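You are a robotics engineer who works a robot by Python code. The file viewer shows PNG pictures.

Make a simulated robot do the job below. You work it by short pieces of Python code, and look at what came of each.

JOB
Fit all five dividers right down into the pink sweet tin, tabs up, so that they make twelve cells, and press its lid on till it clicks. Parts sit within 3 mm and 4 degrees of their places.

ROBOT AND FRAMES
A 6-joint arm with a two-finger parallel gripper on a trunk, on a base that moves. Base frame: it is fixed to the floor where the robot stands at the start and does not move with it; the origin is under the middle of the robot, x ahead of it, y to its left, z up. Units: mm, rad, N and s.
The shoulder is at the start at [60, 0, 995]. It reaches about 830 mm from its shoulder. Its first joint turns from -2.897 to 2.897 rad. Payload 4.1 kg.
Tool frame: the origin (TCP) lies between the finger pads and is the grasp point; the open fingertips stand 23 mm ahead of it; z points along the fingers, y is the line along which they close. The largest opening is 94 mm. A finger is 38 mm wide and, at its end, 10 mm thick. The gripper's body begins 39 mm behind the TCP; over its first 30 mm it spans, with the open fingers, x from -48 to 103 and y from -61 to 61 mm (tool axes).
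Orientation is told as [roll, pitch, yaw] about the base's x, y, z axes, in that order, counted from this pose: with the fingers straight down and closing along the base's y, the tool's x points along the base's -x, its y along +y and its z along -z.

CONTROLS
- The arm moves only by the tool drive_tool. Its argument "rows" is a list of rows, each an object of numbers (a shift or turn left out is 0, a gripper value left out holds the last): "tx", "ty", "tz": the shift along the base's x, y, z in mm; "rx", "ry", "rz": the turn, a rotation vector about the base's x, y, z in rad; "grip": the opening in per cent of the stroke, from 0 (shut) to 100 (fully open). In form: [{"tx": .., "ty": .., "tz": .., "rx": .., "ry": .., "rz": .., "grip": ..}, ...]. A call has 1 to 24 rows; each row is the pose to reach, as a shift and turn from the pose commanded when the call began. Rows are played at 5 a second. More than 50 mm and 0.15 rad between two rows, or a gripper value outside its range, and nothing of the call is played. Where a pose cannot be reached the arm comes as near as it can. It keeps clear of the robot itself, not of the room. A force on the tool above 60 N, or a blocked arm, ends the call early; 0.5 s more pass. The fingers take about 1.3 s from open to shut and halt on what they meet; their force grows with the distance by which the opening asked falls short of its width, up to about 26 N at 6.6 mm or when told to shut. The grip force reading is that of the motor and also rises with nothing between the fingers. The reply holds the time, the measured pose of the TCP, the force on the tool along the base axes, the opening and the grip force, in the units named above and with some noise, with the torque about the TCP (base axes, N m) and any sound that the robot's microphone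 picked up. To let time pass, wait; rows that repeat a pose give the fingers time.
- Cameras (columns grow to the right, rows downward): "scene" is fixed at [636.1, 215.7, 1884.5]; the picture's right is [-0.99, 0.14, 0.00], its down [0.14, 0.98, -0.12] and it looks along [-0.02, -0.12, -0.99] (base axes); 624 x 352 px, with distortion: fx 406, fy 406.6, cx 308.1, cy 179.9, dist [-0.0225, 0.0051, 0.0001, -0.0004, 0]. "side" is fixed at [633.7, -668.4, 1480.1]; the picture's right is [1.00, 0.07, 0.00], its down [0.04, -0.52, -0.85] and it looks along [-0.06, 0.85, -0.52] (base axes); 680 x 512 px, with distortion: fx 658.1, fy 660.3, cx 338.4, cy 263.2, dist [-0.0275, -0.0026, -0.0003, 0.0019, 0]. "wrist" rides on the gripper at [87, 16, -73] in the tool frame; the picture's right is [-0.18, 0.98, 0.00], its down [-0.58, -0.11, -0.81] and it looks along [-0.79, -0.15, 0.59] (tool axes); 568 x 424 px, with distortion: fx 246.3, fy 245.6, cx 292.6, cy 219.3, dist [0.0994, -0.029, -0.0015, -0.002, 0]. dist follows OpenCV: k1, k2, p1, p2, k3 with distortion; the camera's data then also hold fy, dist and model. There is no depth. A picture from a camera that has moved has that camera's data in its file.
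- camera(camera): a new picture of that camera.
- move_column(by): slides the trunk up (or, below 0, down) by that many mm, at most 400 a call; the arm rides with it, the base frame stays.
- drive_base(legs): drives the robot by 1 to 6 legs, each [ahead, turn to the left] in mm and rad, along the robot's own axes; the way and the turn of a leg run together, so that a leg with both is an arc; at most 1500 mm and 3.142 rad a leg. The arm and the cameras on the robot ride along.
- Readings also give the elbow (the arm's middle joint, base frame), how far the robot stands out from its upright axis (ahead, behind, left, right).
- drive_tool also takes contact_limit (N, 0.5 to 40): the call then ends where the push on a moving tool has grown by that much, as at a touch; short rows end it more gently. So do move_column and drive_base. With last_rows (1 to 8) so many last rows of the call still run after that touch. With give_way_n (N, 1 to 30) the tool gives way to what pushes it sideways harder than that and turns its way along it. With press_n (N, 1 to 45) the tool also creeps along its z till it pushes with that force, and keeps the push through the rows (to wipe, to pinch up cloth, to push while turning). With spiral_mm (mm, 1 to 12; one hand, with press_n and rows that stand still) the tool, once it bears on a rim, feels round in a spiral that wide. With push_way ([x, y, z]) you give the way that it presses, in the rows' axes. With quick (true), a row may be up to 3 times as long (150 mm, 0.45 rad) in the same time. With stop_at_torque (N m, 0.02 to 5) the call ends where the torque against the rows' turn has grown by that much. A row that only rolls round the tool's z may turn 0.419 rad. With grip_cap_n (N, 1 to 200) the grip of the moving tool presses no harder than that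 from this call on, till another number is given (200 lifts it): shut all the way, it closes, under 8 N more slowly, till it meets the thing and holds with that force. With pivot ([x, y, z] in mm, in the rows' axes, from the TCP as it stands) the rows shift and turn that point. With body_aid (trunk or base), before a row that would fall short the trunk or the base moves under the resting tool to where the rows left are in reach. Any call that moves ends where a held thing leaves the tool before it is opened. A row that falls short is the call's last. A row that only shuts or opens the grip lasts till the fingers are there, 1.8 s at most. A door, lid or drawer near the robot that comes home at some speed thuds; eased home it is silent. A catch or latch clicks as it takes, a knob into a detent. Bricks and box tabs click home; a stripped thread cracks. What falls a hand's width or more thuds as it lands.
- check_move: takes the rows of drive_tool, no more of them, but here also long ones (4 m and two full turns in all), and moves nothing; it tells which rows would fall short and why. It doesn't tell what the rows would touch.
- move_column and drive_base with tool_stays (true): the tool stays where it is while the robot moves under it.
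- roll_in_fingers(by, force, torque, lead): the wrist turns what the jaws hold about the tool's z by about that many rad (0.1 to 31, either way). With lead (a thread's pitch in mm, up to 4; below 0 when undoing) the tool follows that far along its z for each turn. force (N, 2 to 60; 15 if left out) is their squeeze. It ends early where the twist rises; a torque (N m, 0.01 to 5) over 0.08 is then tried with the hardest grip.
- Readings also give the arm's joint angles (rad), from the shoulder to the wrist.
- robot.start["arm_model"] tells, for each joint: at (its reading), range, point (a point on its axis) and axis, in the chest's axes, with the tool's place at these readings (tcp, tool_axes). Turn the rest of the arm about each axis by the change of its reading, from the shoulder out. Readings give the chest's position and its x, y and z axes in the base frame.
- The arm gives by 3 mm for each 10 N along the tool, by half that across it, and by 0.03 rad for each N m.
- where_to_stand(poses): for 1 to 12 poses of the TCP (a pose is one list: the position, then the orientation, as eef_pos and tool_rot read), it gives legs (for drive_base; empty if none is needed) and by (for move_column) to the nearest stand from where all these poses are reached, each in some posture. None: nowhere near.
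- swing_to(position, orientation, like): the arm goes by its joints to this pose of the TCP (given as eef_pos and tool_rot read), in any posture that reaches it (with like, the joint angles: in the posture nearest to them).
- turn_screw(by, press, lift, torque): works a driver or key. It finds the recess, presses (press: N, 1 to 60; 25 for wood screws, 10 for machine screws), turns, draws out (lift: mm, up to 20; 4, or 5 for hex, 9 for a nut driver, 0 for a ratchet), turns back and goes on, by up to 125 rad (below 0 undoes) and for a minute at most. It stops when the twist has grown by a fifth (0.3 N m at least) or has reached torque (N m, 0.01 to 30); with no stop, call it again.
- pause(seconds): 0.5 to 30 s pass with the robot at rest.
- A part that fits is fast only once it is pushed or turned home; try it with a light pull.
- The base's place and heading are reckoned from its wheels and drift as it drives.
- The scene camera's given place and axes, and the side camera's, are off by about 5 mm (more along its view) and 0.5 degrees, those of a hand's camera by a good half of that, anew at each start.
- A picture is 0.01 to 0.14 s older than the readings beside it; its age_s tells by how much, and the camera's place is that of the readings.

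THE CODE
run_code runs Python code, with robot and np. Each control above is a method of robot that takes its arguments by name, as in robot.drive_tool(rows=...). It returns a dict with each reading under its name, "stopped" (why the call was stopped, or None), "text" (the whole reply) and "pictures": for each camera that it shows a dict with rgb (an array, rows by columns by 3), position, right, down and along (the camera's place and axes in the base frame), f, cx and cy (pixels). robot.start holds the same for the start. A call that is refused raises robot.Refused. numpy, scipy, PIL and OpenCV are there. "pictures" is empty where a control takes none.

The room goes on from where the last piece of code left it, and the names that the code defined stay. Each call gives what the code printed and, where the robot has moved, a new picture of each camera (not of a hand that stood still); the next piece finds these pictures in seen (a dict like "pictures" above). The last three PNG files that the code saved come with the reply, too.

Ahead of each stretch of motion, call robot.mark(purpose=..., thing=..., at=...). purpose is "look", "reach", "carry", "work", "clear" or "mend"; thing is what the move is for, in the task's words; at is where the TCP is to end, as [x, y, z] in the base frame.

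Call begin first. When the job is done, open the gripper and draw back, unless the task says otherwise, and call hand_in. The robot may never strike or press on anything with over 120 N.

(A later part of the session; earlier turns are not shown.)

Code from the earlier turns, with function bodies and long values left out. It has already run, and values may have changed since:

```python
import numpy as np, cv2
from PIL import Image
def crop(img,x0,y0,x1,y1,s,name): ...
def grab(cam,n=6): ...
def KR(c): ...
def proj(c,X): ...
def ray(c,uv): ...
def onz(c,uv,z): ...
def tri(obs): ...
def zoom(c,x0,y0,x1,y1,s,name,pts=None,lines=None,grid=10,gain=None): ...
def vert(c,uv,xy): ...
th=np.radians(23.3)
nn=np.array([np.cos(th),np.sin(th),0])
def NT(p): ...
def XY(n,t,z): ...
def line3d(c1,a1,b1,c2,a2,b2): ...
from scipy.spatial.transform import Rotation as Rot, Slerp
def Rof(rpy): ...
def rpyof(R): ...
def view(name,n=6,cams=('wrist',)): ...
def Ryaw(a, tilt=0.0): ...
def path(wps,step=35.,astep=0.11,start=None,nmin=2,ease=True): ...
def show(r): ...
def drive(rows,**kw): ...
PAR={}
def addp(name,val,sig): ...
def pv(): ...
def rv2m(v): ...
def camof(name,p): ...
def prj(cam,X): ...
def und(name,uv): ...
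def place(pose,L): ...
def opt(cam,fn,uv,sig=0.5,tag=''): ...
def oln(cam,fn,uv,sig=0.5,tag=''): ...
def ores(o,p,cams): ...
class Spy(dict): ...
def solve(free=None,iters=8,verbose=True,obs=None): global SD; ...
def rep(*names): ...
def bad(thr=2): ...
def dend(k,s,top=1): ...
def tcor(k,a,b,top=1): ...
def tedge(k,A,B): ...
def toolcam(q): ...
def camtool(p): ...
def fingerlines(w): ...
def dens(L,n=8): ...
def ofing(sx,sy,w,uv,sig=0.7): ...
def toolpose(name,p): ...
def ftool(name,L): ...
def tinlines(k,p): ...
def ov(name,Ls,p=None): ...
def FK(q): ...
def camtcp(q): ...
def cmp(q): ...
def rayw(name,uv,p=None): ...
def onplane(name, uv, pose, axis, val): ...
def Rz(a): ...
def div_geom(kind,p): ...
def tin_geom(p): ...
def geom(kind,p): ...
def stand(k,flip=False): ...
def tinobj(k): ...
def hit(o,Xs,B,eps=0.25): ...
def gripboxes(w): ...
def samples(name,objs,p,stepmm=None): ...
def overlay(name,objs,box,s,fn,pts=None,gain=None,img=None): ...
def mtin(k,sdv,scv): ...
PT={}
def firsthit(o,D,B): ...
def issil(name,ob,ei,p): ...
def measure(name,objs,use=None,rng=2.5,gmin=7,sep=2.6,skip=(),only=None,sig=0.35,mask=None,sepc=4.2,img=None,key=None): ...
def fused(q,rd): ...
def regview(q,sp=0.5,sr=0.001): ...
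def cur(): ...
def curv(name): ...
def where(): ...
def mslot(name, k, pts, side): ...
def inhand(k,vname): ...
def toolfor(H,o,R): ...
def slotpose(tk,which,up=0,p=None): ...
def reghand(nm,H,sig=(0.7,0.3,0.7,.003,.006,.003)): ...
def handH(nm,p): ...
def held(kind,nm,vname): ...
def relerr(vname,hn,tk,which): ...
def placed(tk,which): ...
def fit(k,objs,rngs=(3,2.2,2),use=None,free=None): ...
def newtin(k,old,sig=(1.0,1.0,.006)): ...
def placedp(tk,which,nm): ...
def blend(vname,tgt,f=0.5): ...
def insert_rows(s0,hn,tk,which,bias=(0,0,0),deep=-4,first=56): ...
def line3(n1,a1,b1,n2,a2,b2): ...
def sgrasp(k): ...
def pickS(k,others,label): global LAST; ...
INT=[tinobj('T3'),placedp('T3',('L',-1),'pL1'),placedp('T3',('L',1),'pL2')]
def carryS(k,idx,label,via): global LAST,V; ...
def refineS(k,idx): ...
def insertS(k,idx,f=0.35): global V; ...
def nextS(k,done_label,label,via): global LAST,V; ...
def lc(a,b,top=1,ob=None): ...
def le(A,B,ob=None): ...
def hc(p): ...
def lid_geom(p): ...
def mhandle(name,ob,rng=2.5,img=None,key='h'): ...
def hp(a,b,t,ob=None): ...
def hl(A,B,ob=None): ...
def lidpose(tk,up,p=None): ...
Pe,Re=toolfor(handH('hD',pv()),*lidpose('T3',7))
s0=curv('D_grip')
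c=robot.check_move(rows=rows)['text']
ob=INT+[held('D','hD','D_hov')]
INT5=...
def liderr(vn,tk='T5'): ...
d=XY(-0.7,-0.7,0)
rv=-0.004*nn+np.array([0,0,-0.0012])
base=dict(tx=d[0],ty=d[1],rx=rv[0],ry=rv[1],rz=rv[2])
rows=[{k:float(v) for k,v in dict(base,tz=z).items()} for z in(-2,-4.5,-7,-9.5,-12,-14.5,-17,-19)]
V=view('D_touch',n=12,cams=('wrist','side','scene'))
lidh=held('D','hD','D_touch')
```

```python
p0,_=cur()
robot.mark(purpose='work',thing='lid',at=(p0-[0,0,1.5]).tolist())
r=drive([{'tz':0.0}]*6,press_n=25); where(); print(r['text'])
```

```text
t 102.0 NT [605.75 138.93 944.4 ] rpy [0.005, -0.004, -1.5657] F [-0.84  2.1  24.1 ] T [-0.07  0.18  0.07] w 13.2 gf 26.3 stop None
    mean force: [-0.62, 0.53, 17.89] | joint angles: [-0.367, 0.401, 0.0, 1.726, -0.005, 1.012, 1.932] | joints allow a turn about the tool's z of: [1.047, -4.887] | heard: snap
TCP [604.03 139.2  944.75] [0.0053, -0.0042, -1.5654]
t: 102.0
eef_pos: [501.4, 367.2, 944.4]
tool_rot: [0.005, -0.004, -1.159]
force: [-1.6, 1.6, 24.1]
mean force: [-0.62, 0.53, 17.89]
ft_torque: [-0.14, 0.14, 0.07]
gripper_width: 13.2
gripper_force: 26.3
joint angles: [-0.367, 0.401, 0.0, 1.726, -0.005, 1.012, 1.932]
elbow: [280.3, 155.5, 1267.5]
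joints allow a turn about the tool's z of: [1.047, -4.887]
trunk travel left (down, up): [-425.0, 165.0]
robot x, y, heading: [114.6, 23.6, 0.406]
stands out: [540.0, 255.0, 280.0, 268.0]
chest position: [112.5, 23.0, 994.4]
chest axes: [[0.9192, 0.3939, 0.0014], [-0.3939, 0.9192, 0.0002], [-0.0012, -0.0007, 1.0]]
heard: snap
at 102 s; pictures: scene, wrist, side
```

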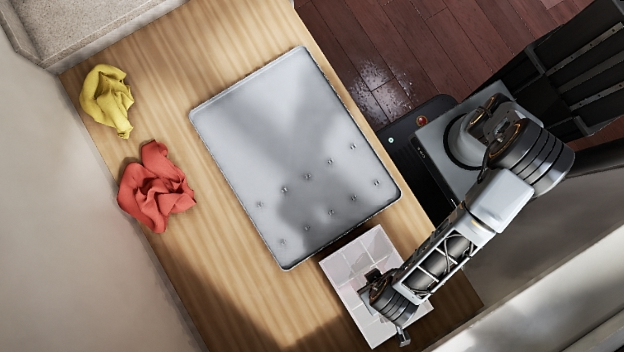

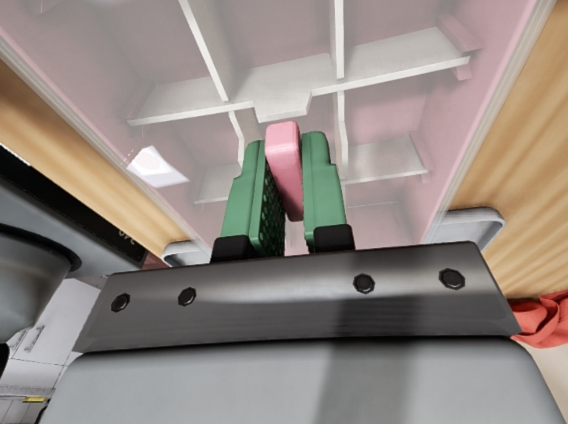

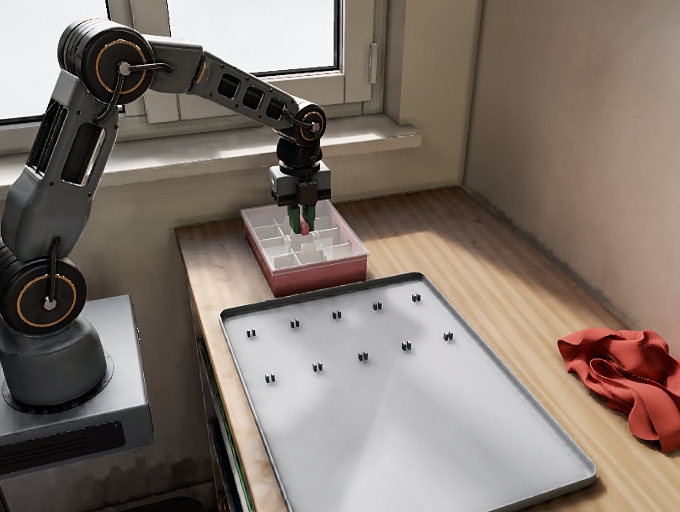

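```python
Vp=view('D_press',cams=('side',))
p0,_=cur()
robot.mark(purpose='work',thing='lid',at=(p0+[0,0,3]).tolist())
r=drive([{'tz':4.0},{'tz':8.0},{'tz':11.0},{'tz':11.0},{'tz':11.0}]); where()
V=view('D_pull',n=10,cams=('wrist','side')); regview(V['wrist'])
a=Vp['side']['rgb'][190:305,230:380]; b=V['side']['rgb'][190:305,230:380]
Image.fromarray(np.concatenate([a,b],1)).resize((1800,690),Image.BICUBIC).save('a.png')
```

```text
t 103.1 NT [605.71 138.84 944.4 ] rpy [0.003, -0.004, -1.5657] F [0.65 3.53 0.1 ] T [-0.2  -0.1  -0.07] w 13.2 gf 26.3 stop None
    mean force: [-0.05, 2.86, -0.73] | joint angles: [-0.367, 0.396, 0.0, 1.731, -0.005, 1.011, 1.932] | joints allow a turn about the tool's z of: [1.047, -4.887]
TCP [604.11 139.   944.73] [0.0042, -0.0042, -1.5654]
at 103 s; pictures: scene, wrist, side, a.png
```

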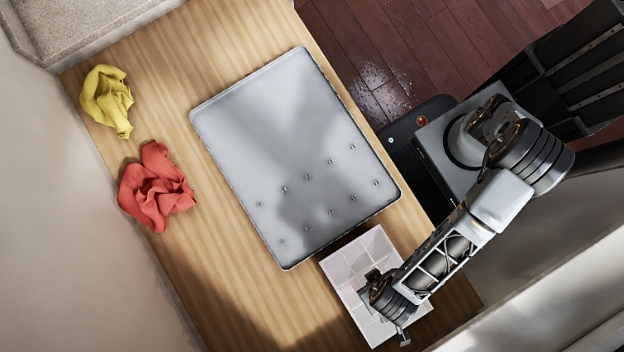

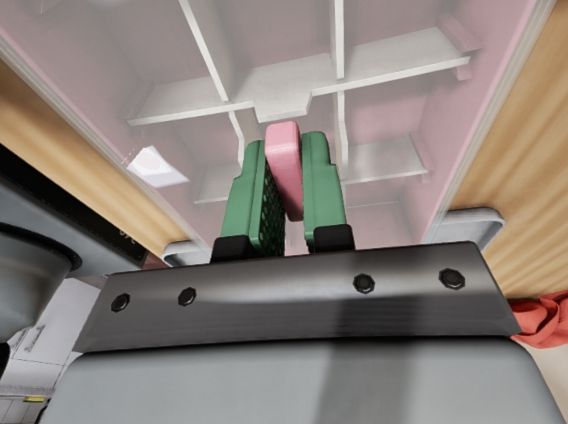

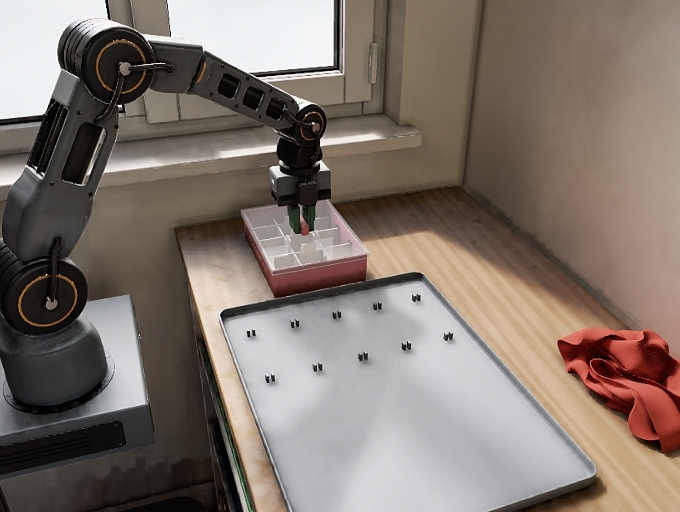

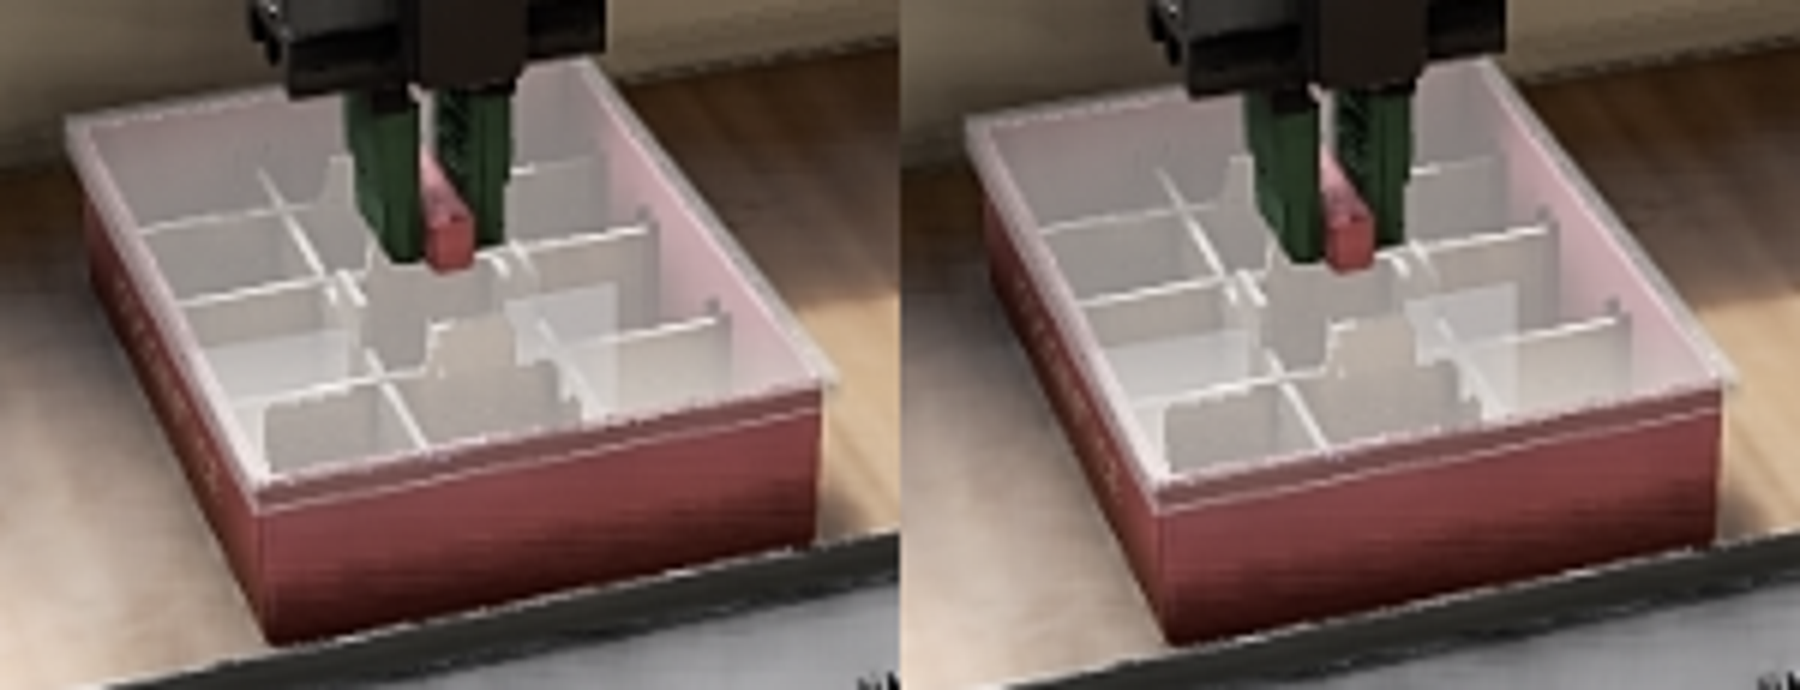

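```python
r=drive([{'tz':2.0},{'tz':4.0},{'tz':4.0},{'tz':4.0}]); where()
V2=view('D_pull2',n=10,cams=('wrist','side')); regview(V2['wrist'])
a=V['side']['rgb'][190:305,230:380]; b=V2['side']['rgb'][190:305,230:380]
Image.fromarray(np.concatenate([a,b],1)).resize((1800,690),Image.BICUBIC).save('a.png')
ga=cv2.cvtColor(V['wrist']['rgb'],cv2.COLOR_RGB2GRAY).astype(np.float32); gb=cv2.cvtColor(V2['wrist']['rgb'],cv2.COLOR_RGB2GRAY).astype(np.float32)
print('dividers in wrist picture',cv2.phaseCorrelate(ga[10:120,170:480].copy(),gb[10:120,170:480].copy(),cv2.createHanningWindow((310,110),cv2.CV_32F)))
ga=cv2.cvtColor(V['side']['rgb'],cv2.COLOR_RGB2GRAY).astype(np.float32); gb=cv2.cvtColor(V2['side']['rgb'],cv2.COLOR_RGB2GRAY).astype(np.float32)
print('dividers in side picture',cv2.phaseCorrelate(ga[236:266,270:350].copy(),gb[236:266,270:350].copy(),cv2.createHanningWindow((80,30),cv2.CV_32F)))
```

```text
t 104.0 NT [602.55 138.57 948.6 ] rpy [-0.001, -0.002, -1.5697] F [-0.1   1.02 -1.1 ] T [-0.   -0.01  0.01] w 13.2 gf 25.7 stop None
    mean force: [0.24, 0.06, -0.8] | joint angles: [-0.365, 0.393, 0.0, 1.724, -0.002, 1.026, 1.93] | joints allow a turn about the tool's z of: [1.047, -4.887] | heard: pop
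TCP [603.13 138.65 948.12] [-0.0011, -0.0023, -1.5674]
dividers in wrist picture ((-0.7241479167034299, -3.9860174819733274), 0.7728301209211349)
dividers in side picture ((-0.23551396139893654, -0.40702146667558914), 0.8267994888623555)
at 104 s; pictures: scene, wrist, side, a.png
```

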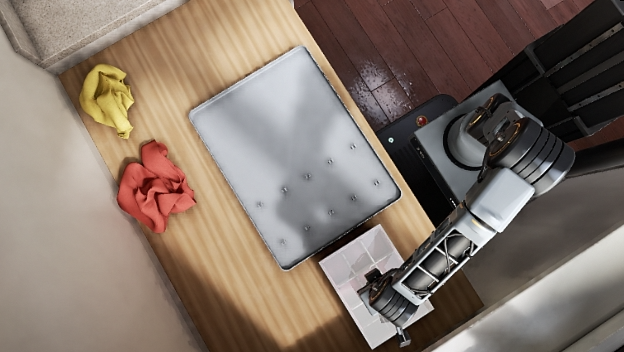

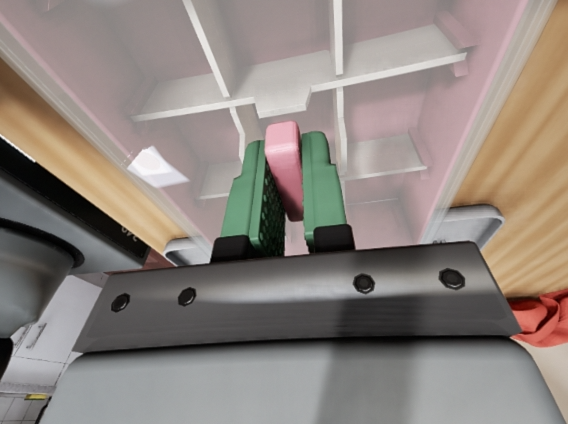

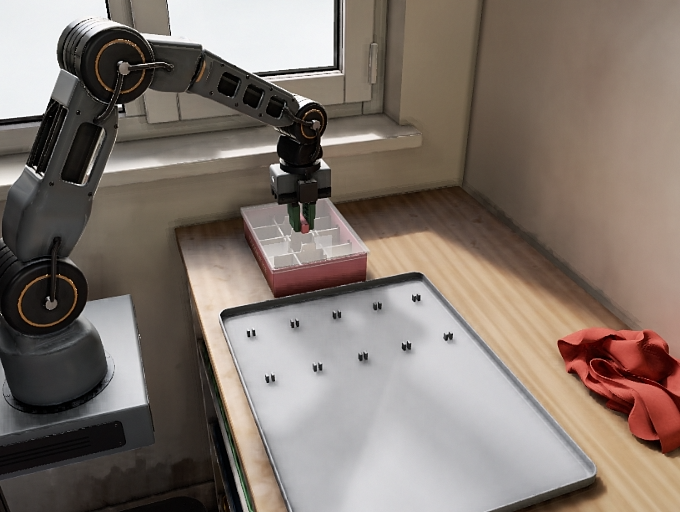

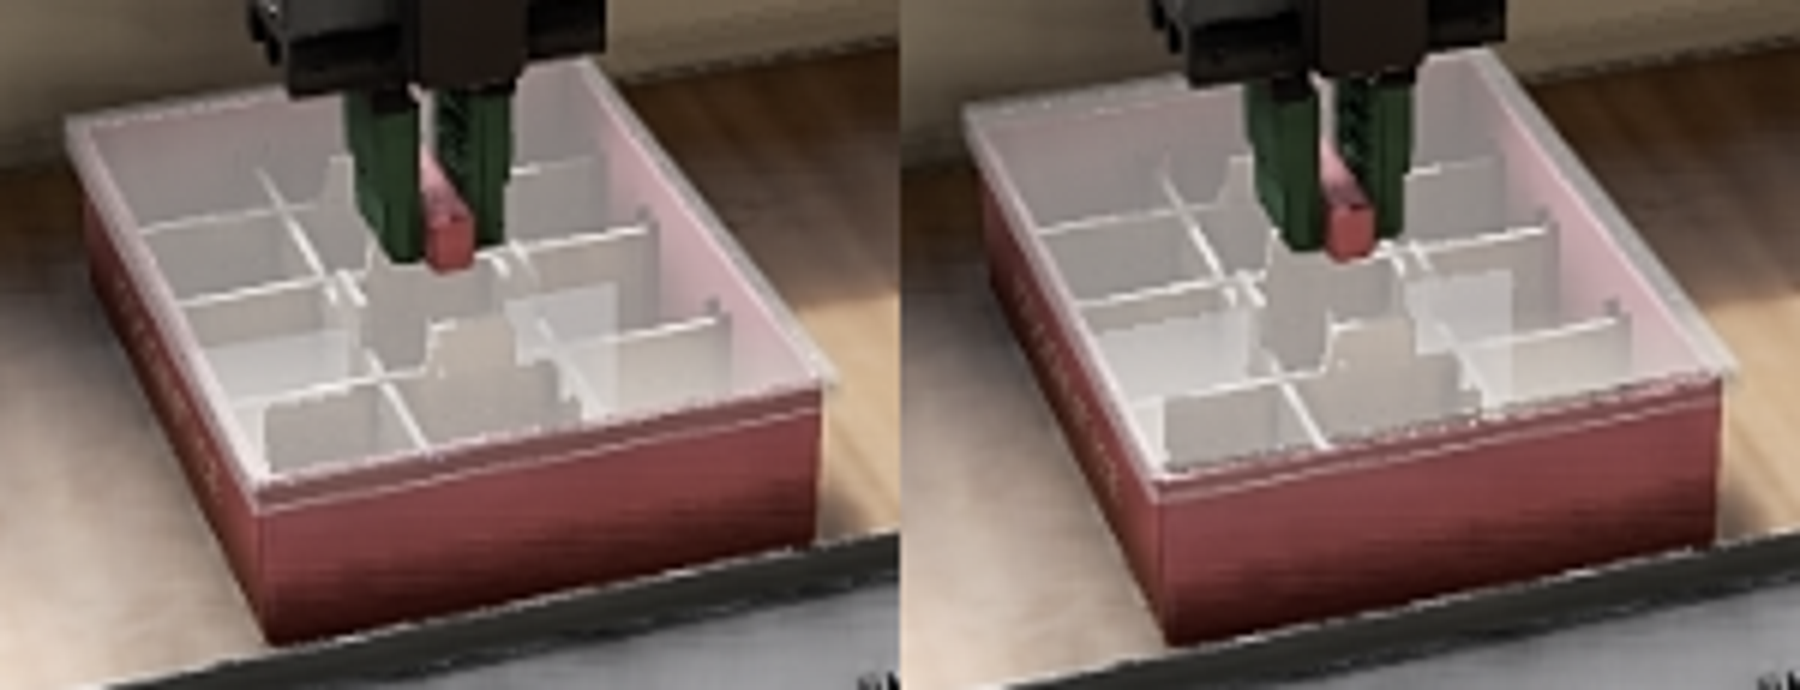

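```python
where()
r=robot.camera(camera='side'); zoom(r['pictures']['side']['rgb'],225,165,385,305,6,'s.png')
r=robot.camera(camera='wrist')
from PIL import Image
Image.fromarray(r['pictures']['wrist']['rgb']).resize((1136,848)).save('w.png')
print(r['text'])
```

```text
TCP [603.13 138.65 948.12] [-0.0011, -0.0023, -1.5674]
taken
at 104 s; pictures: s.png, w.png
```

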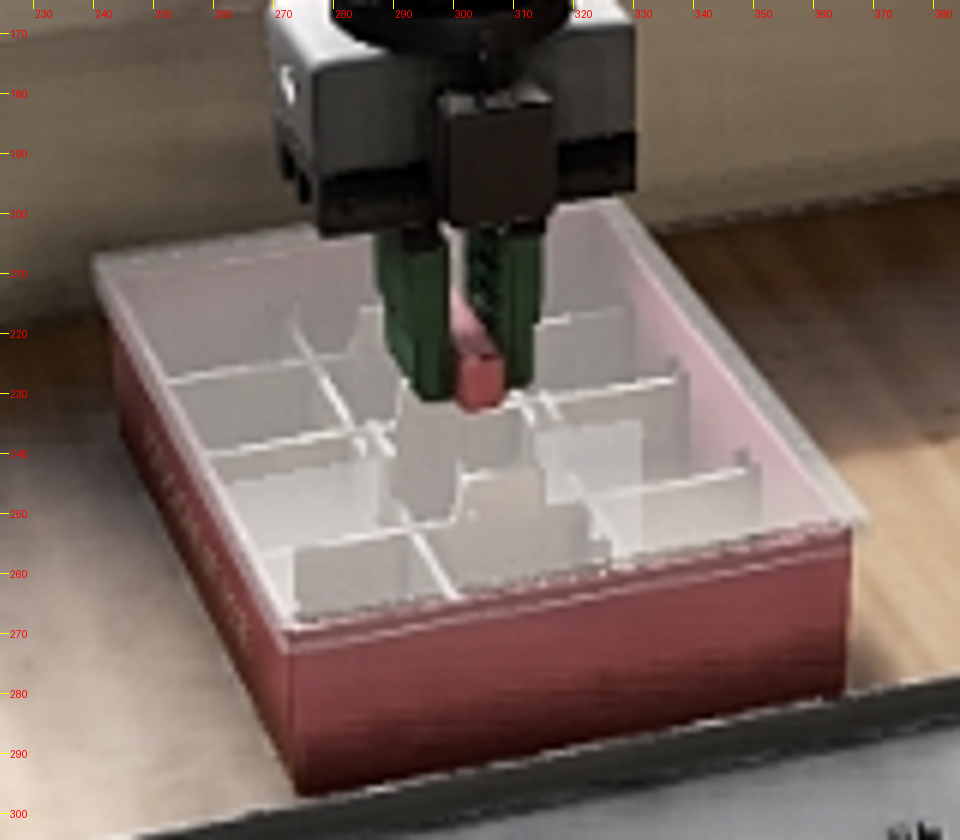

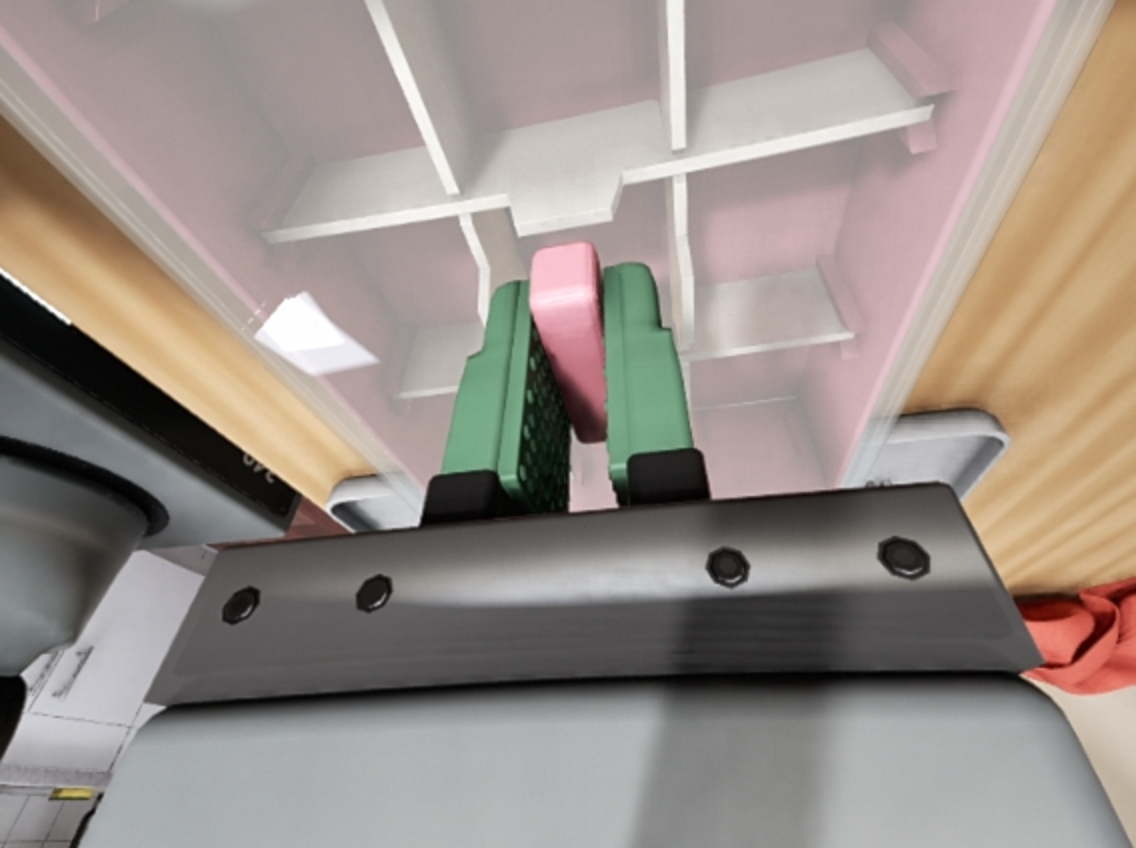

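```python
robot.mark(purpose='mend',thing='lid',at=[float(x) for x in XY(604,139,944.5)])
d=XY(603.7,138.9,0)-XY(603.13,138.65,0)
r=drive([{'tx':float(d[0]),'ty':float(d[1]),'tz':-1.5},{'tx':float(d[0]),'ty':float(d[1]),'tz':-3.0}],contact_limit=8)
where()
r=drive([{'tz':0.0}]*6,press_n=25)
print(r['text'])
where()
```

```text
t 104.8 NT [604.47 138.72 945.7 ] rpy [0.001, -0.004, -1.5697] F [-0.2  -0.46 -0.6 ] T [-0.02 -0.04 -0.03] w 13.2 gf 26.2 stop None
    joint angles: [-0.365, 0.396, 0.0, 1.728, -0.003, 1.018, 1.932] | joints allow a turn about the tool's z of: [1.047, -4.887]
TCP [604.04 138.79 945.94] [0.0011, -0.0035, -1.5681]
t 106.1 NT [603.3  138.03 945.7 ] rpy [0.004, -0.002, -1.5657] F [-1.72 -1.22 24.6 ] T [-0.36  0.13 -0.07] w 13.2 gf 25.8 stop None
    mean force: [-0.92, -1.7, 18.47] | joint angles: [-0.365, 0.401, 0.0, 1.728, -0.005, 1.012, 1.932] | joints allow a turn about the tool's z of: [1.047, -4.887] | heard: snap
t: 106.1
eef_pos: [499.5, 365.4, 945.7]
tool_rot: [0.004, -0.002, -1.159]
force: [-1.1, -1.8, 24.6]
mean force: [-0.92, -1.7, 18.47]
ft_torque: [-0.38, -0.02, -0.07]
gripper_width: 13.2
gripper_force: 25.8
joint angles: [-0.365, 0.401, 0.0, 1.728, -0.005, 1.012, 1.932]
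elbow: [281.5, 155.3, 1269.3]
joints allow a turn about the tool's z of: [1.047, -4.887]
trunk travel left (down, up): [-425.0, 165.0]
robot x, y, heading: [114.6, 23.6, 0.406]
stands out: [540.0, 255.0, 280.0, 268.0]
chest position: [113.5, 21.9, 994.7]
chest axes: [[0.9192, 0.3937, 0.0015], [-0.3937, 0.9192, 0.0004], [-0.0012, -0.001, 1.0]]
heard: snap
TCP [603.65 138.28 944.92] [0.0039, -0.0029, -1.5658]
at 106 s; pictures: scene, wrist, side
```

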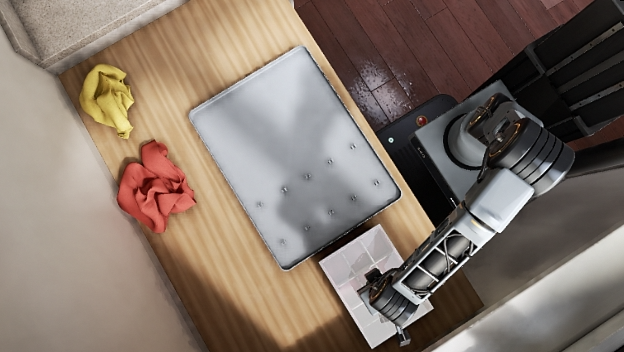

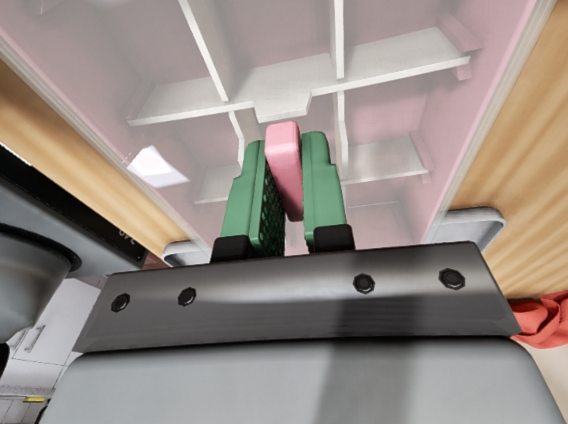

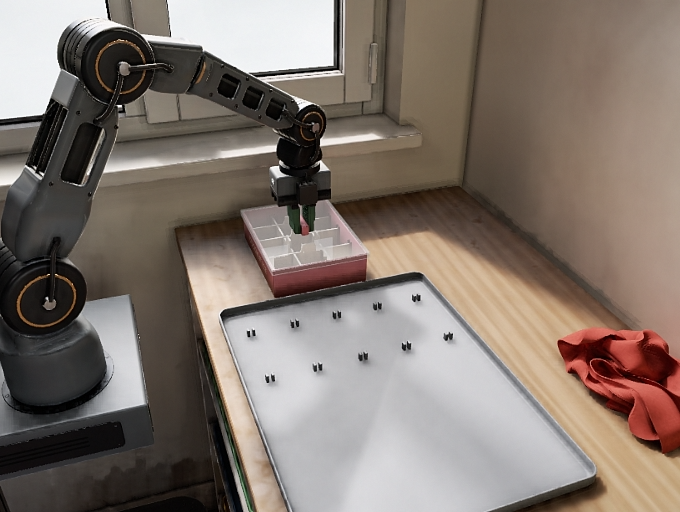

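```python
r0=robot.camera(camera='side'); zoom(r0['pictures']['side']['rgb'],225,165,385,305,6,'s.png')
robot.mark(purpose='clear',thing='lid',at=[float(x) for x in XY(604,139,945)])
r=drive([{'tz':3.0},{'tz':6.0}])
where()
```

```text
t 106.7 NT [603.3  138.03 945.7 ] rpy [0.004, -0.002, -1.5657] F [-1.65 -0.05  9.7 ] T [-0.27 -0.05 -0.03] w 13.2 gf 25.6 stop None
    joint angles: [-0.365, 0.398, 0.0, 1.731, -0.005, 1.012, 1.932] | joints allow a turn about the tool's z of: [1.047, -4.887]
TCP [603.6  138.27 944.83] [0.0037, -0.003, -1.5658]
at 107 s; pictures: scene, wrist, side, s.png
```

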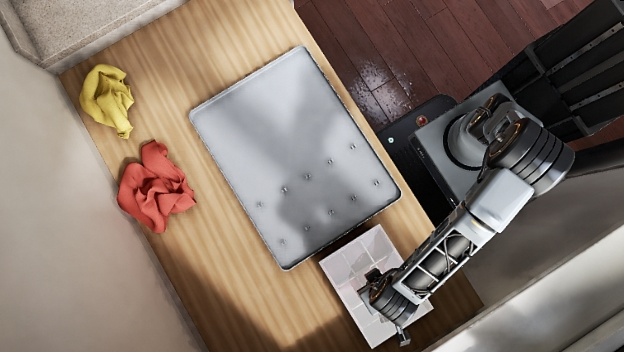

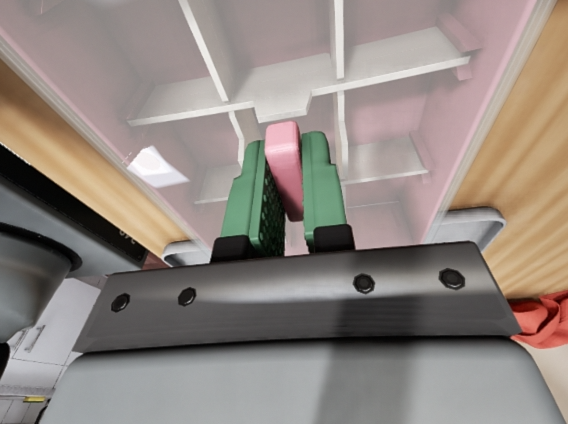

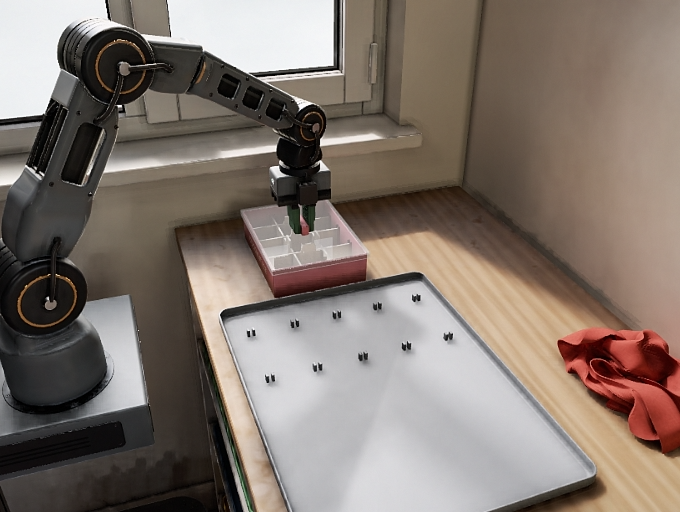

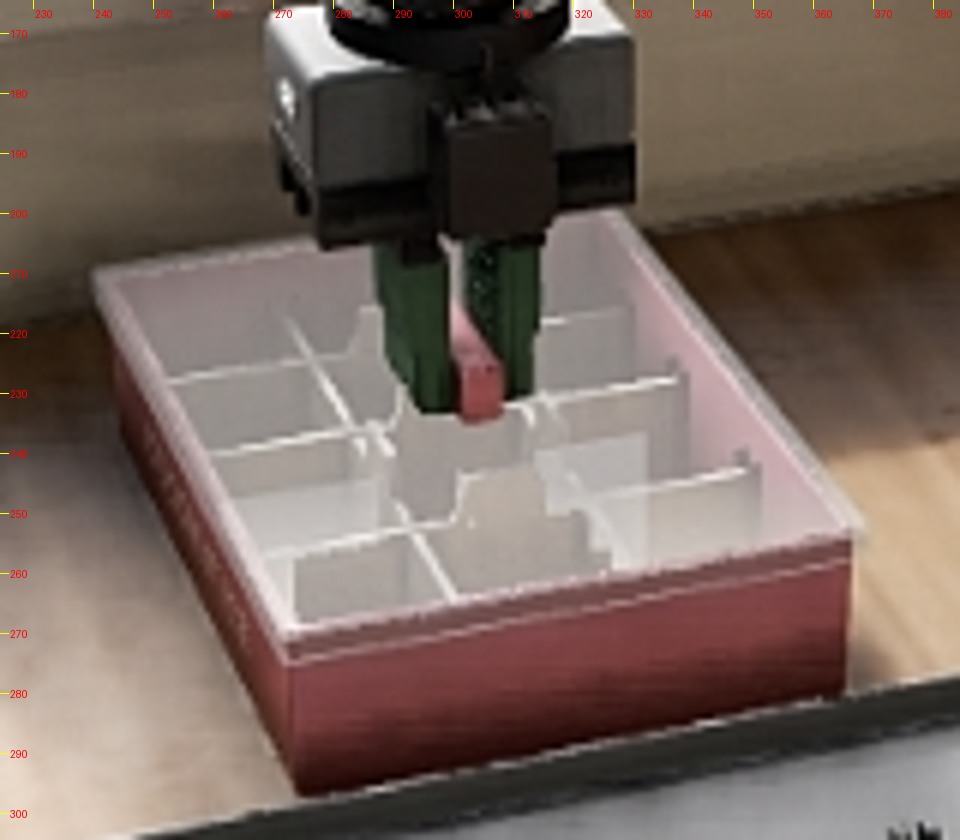

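```python
goal=XY(480,120,1060)
robot.mark(purpose='clear',thing='lid',at=[float(x) for x in goal])
p0,R0=cur()
rows=[{'tz':2.5},{'tz':2.5,'grip':42.0}]
up=path([(p0+[0,0,45],R0,42),(XY(570,134,1030),R0,100),(goal,R0,100)],start=(p0,R0),step=30)
for w in up: w['tz']+=3.0
rows+=up
for w in rows: print({k:round(v,1) for k,v in w.items()})
print(robot.check_move(rows=rows)['text'])
```

```text
{'tz': 2.5}
{'tz': 2.5, 'grip': 42.0}
{'tx': 0.0, 'ty': 0.0, 'tz': 16.8, 'rx': 0.0, 'ry': -0.0, 'rz': -0.0, 'grip': 42.0}
{'tx': 0.0, 'ty': 0.0, 'tz': 41.9, 'rx': 0.0, 'ry': -0.0, 'rz': -0.0, 'grip': 42.0}
{'tx': -5.7, 'ty': -3.3, 'tz': 64.3, 'rx': 0.0, 'ry': -0.0, 'rz': -0.0, 'grip': 100.0}
{'tx': -23.3, 'ty': -13.7, 'tz': 83.6, 'rx': 0.0, 'ry': -0.0, 'rz': -0.0, 'grip': 100.0}
{'tx': -40.6, 'ty': -24.2, 'tz': 95.9, 'rx': 0.0, 'ry': -0.0, 'rz': -0.0, 'grip': 100.0}
{'tx': -59.5, 'ty': -35.9, 'tz': 106.5, 'rx': 0.0, 'ry': -0.0, 'rz': -0.0, 'grip': 100.0}
{'tx': -80.6, 'ty': -49.2, 'tz': 114.4, 'rx': 0.0, 'ry': -0.0, 'rz': -0.0, 'grip': 100.0}
{'tx': -97.8, 'ty': -60.2, 'tz': 117.6, 'rx': 0.0, 'ry': -0.0, 'rz': -0.0, 'grip': 100.0}
{'tx': -106.3, 'ty': -65.7, 'tz': 118.2, 'rx': 0.0, 'ry': -0.0, 'rz': -0.0, 'grip': 100.0}
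every row is in reach
at 107 s; pictures: scene, wrist, side
```

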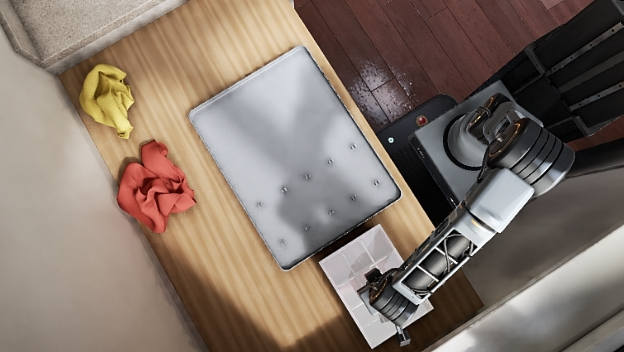

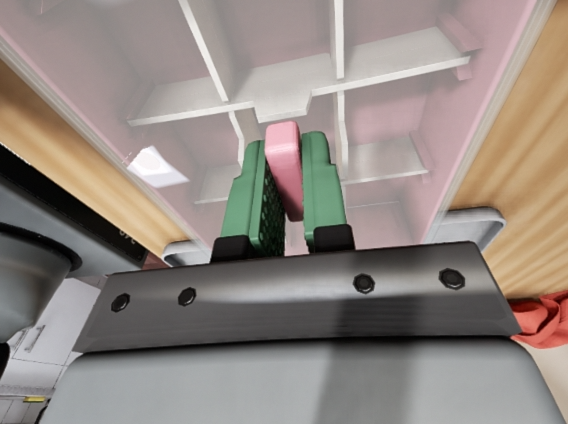

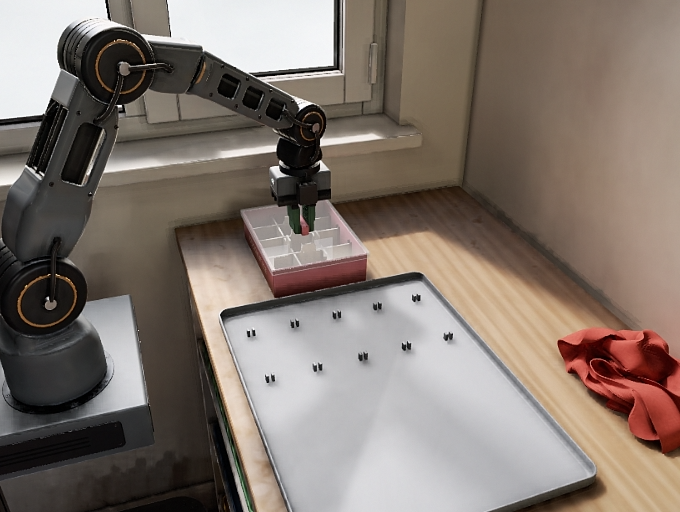

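```python
r=drive(rows[:2])
if r['gripper_width']>28 and 'pop' not in r['text']:
    p0,R0=cur()
    r=drive(path([(p0+[0,0,45],R0,42),(XY(570,134,1030),R0,100),(goal,R0,100)],start=(p0,R0),step=30))
    where()
    V=view('end',n=8,cams=('wrist','side','scene'))
    print(V['side'].keys())
    zoom(robot.camera(camera='side')['pictures']['side']['rgb'],225,165,385,305,6,'s.png')
    zoom(robot.camera(camera='scene')['pictures']['scene']['rgb'],310,215,445,352,6,'c.png')
    Image.fromarray(robot.camera(camera='wrist')['pictures']['wrist']['rgb']).resize((1136,848),Image.LANCZOS).save('w.png')
```

```text
t 107.6 NT [604.02 138.69 942.7 ] rpy [-0.002, 0.001, -1.5677] F [-0.34 -0.29 -0.3 ] T [-0.02 -0.04 -0.02] w 39.1 gf 0.0 stop None
    joint angles: [-0.363, 0.401, 0.0, 1.731, 0.003, 1.011, 1.925] | joints allow a turn about the tool's z of: [1.047, -4.887]
t 109.9 NT [ 479.98  119.16 1061.1 ] rpy [0.002, -0.001, -1.5647] F [ 0.34 -0.47 -0.5 ] T [-0.01 -0.01  0.01] w 94.1 gf 0.1 stop None
    joint angles: [-0.442, -0.096, 0.0, 1.988, -0.002, 1.25, 2.005] | joints allow a turn about the tool's z of: [0.873, -4.887]
TCP [ 479.71  118.82 1060.2 ] [0.0015, -0.0006, -0.4945]
dict_keys(['position', 'right', 'down', 'along', 'f', 'cx', 'cy', 'fy', 'dist', 'model', 'age_s', 'rgb', 't', 'name', 'rd', 'cam'])
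at 110 s; pictures: scene, wrist, side, s.png, c.png, w.png
```

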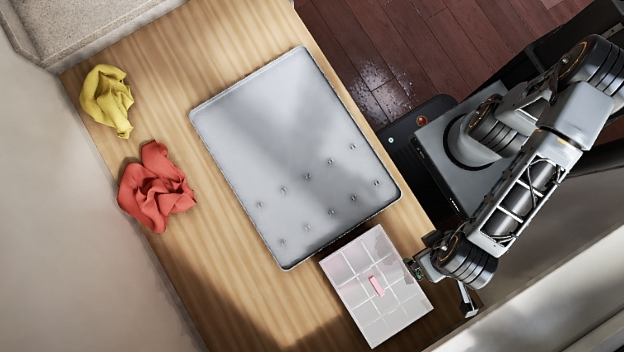

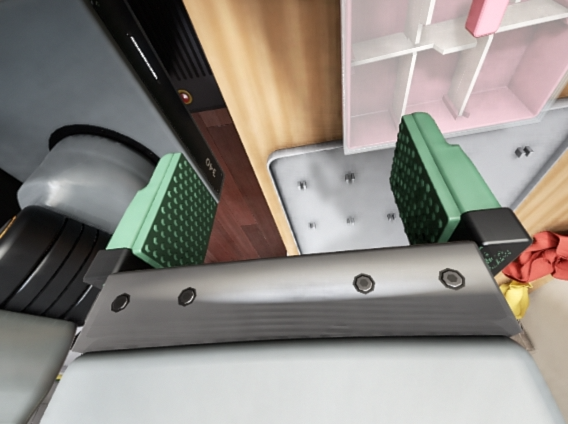

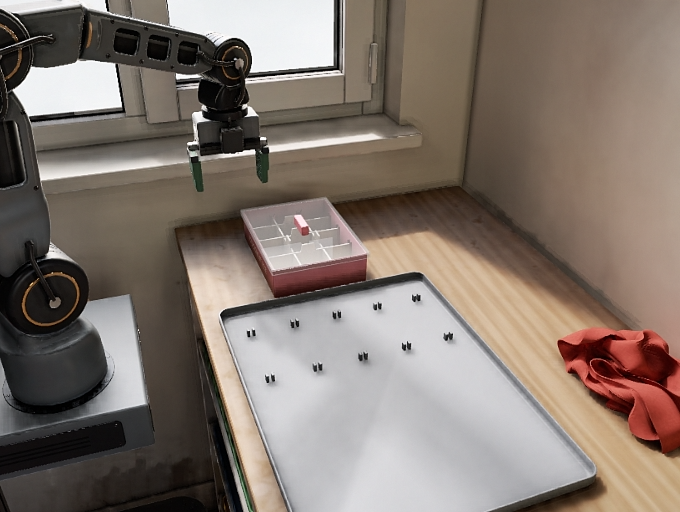

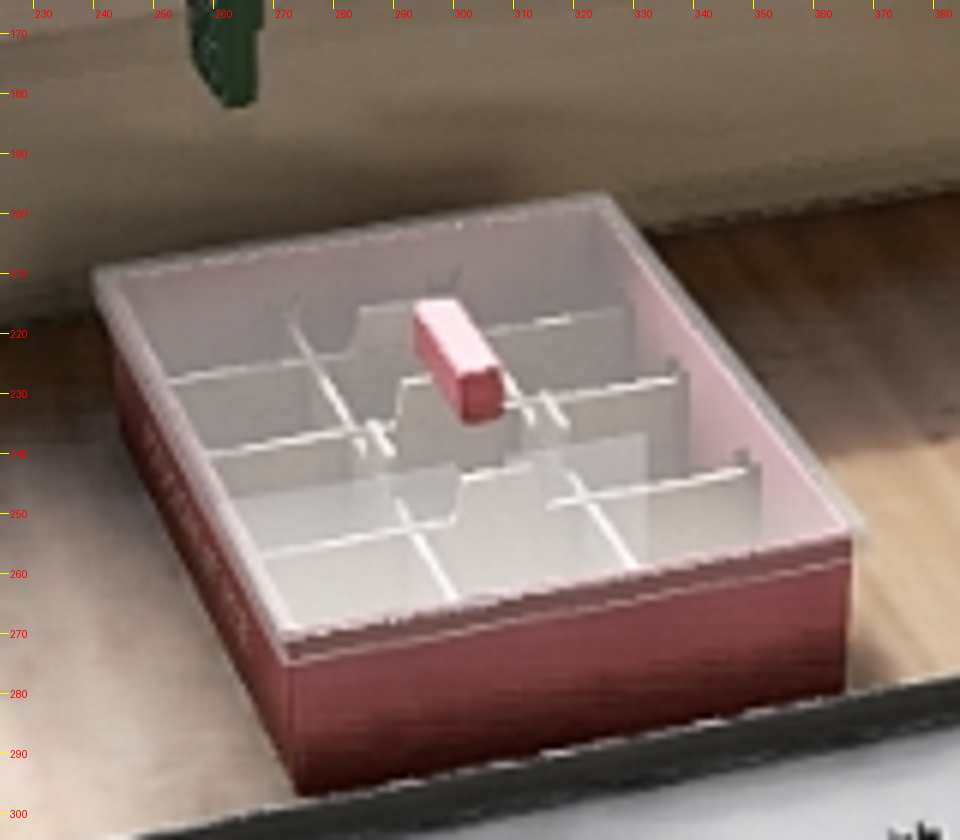

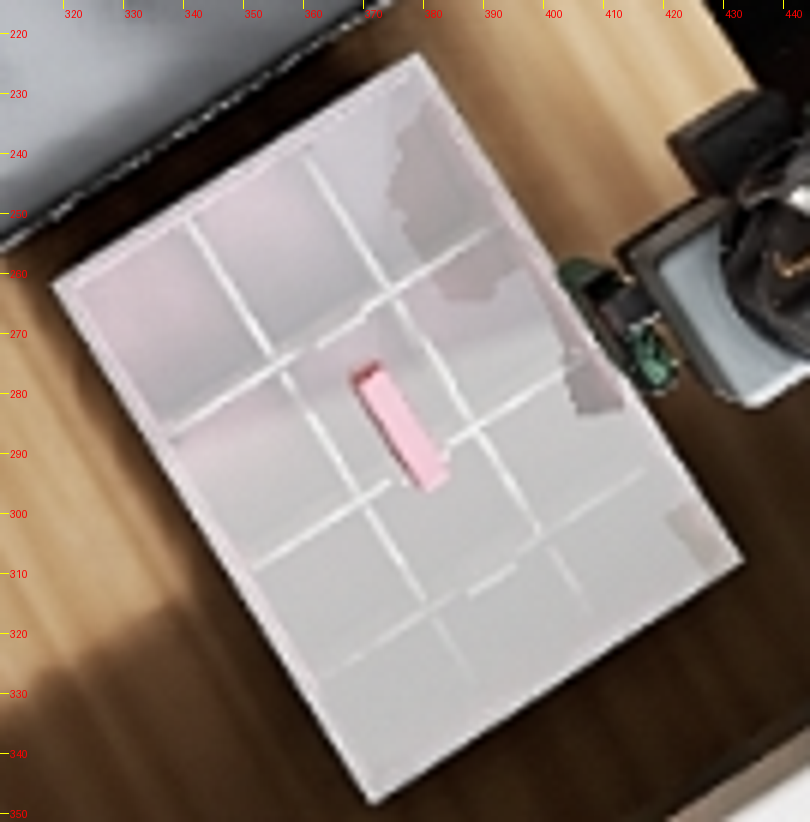

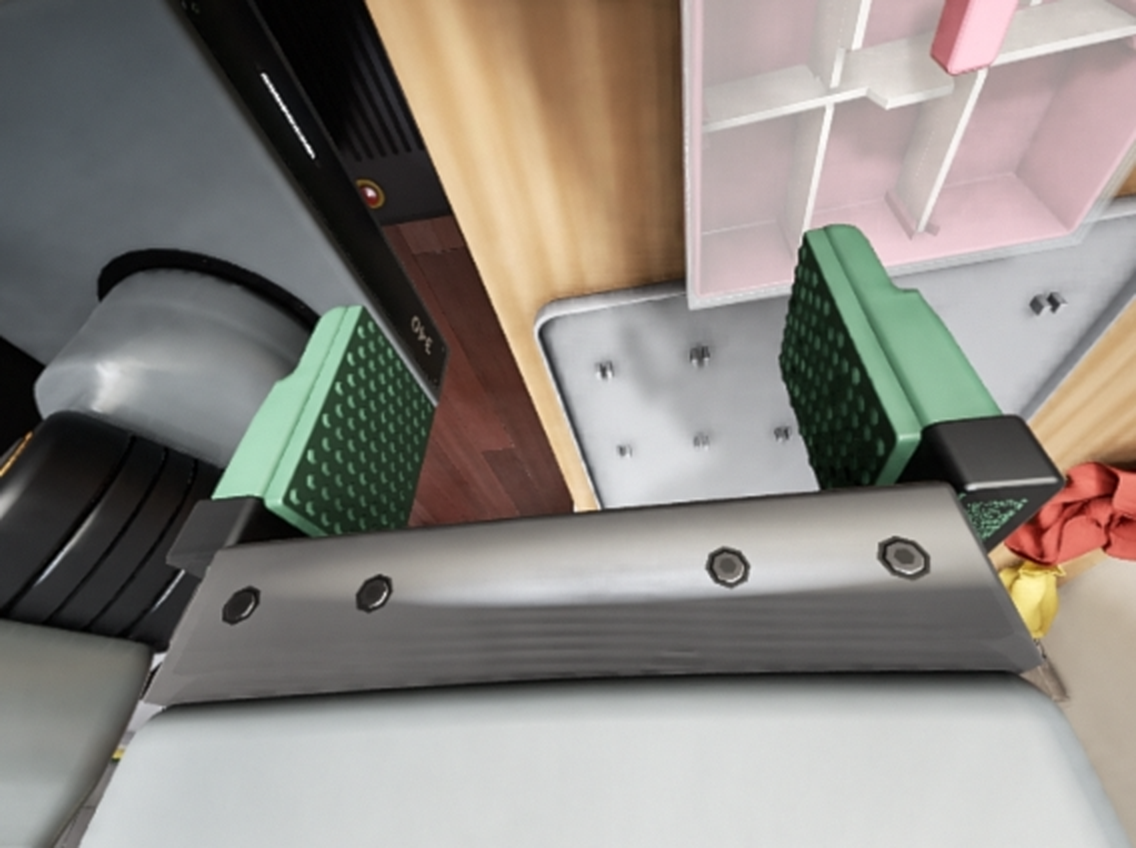

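Request:
hand_in()

```text
Handed in.
```

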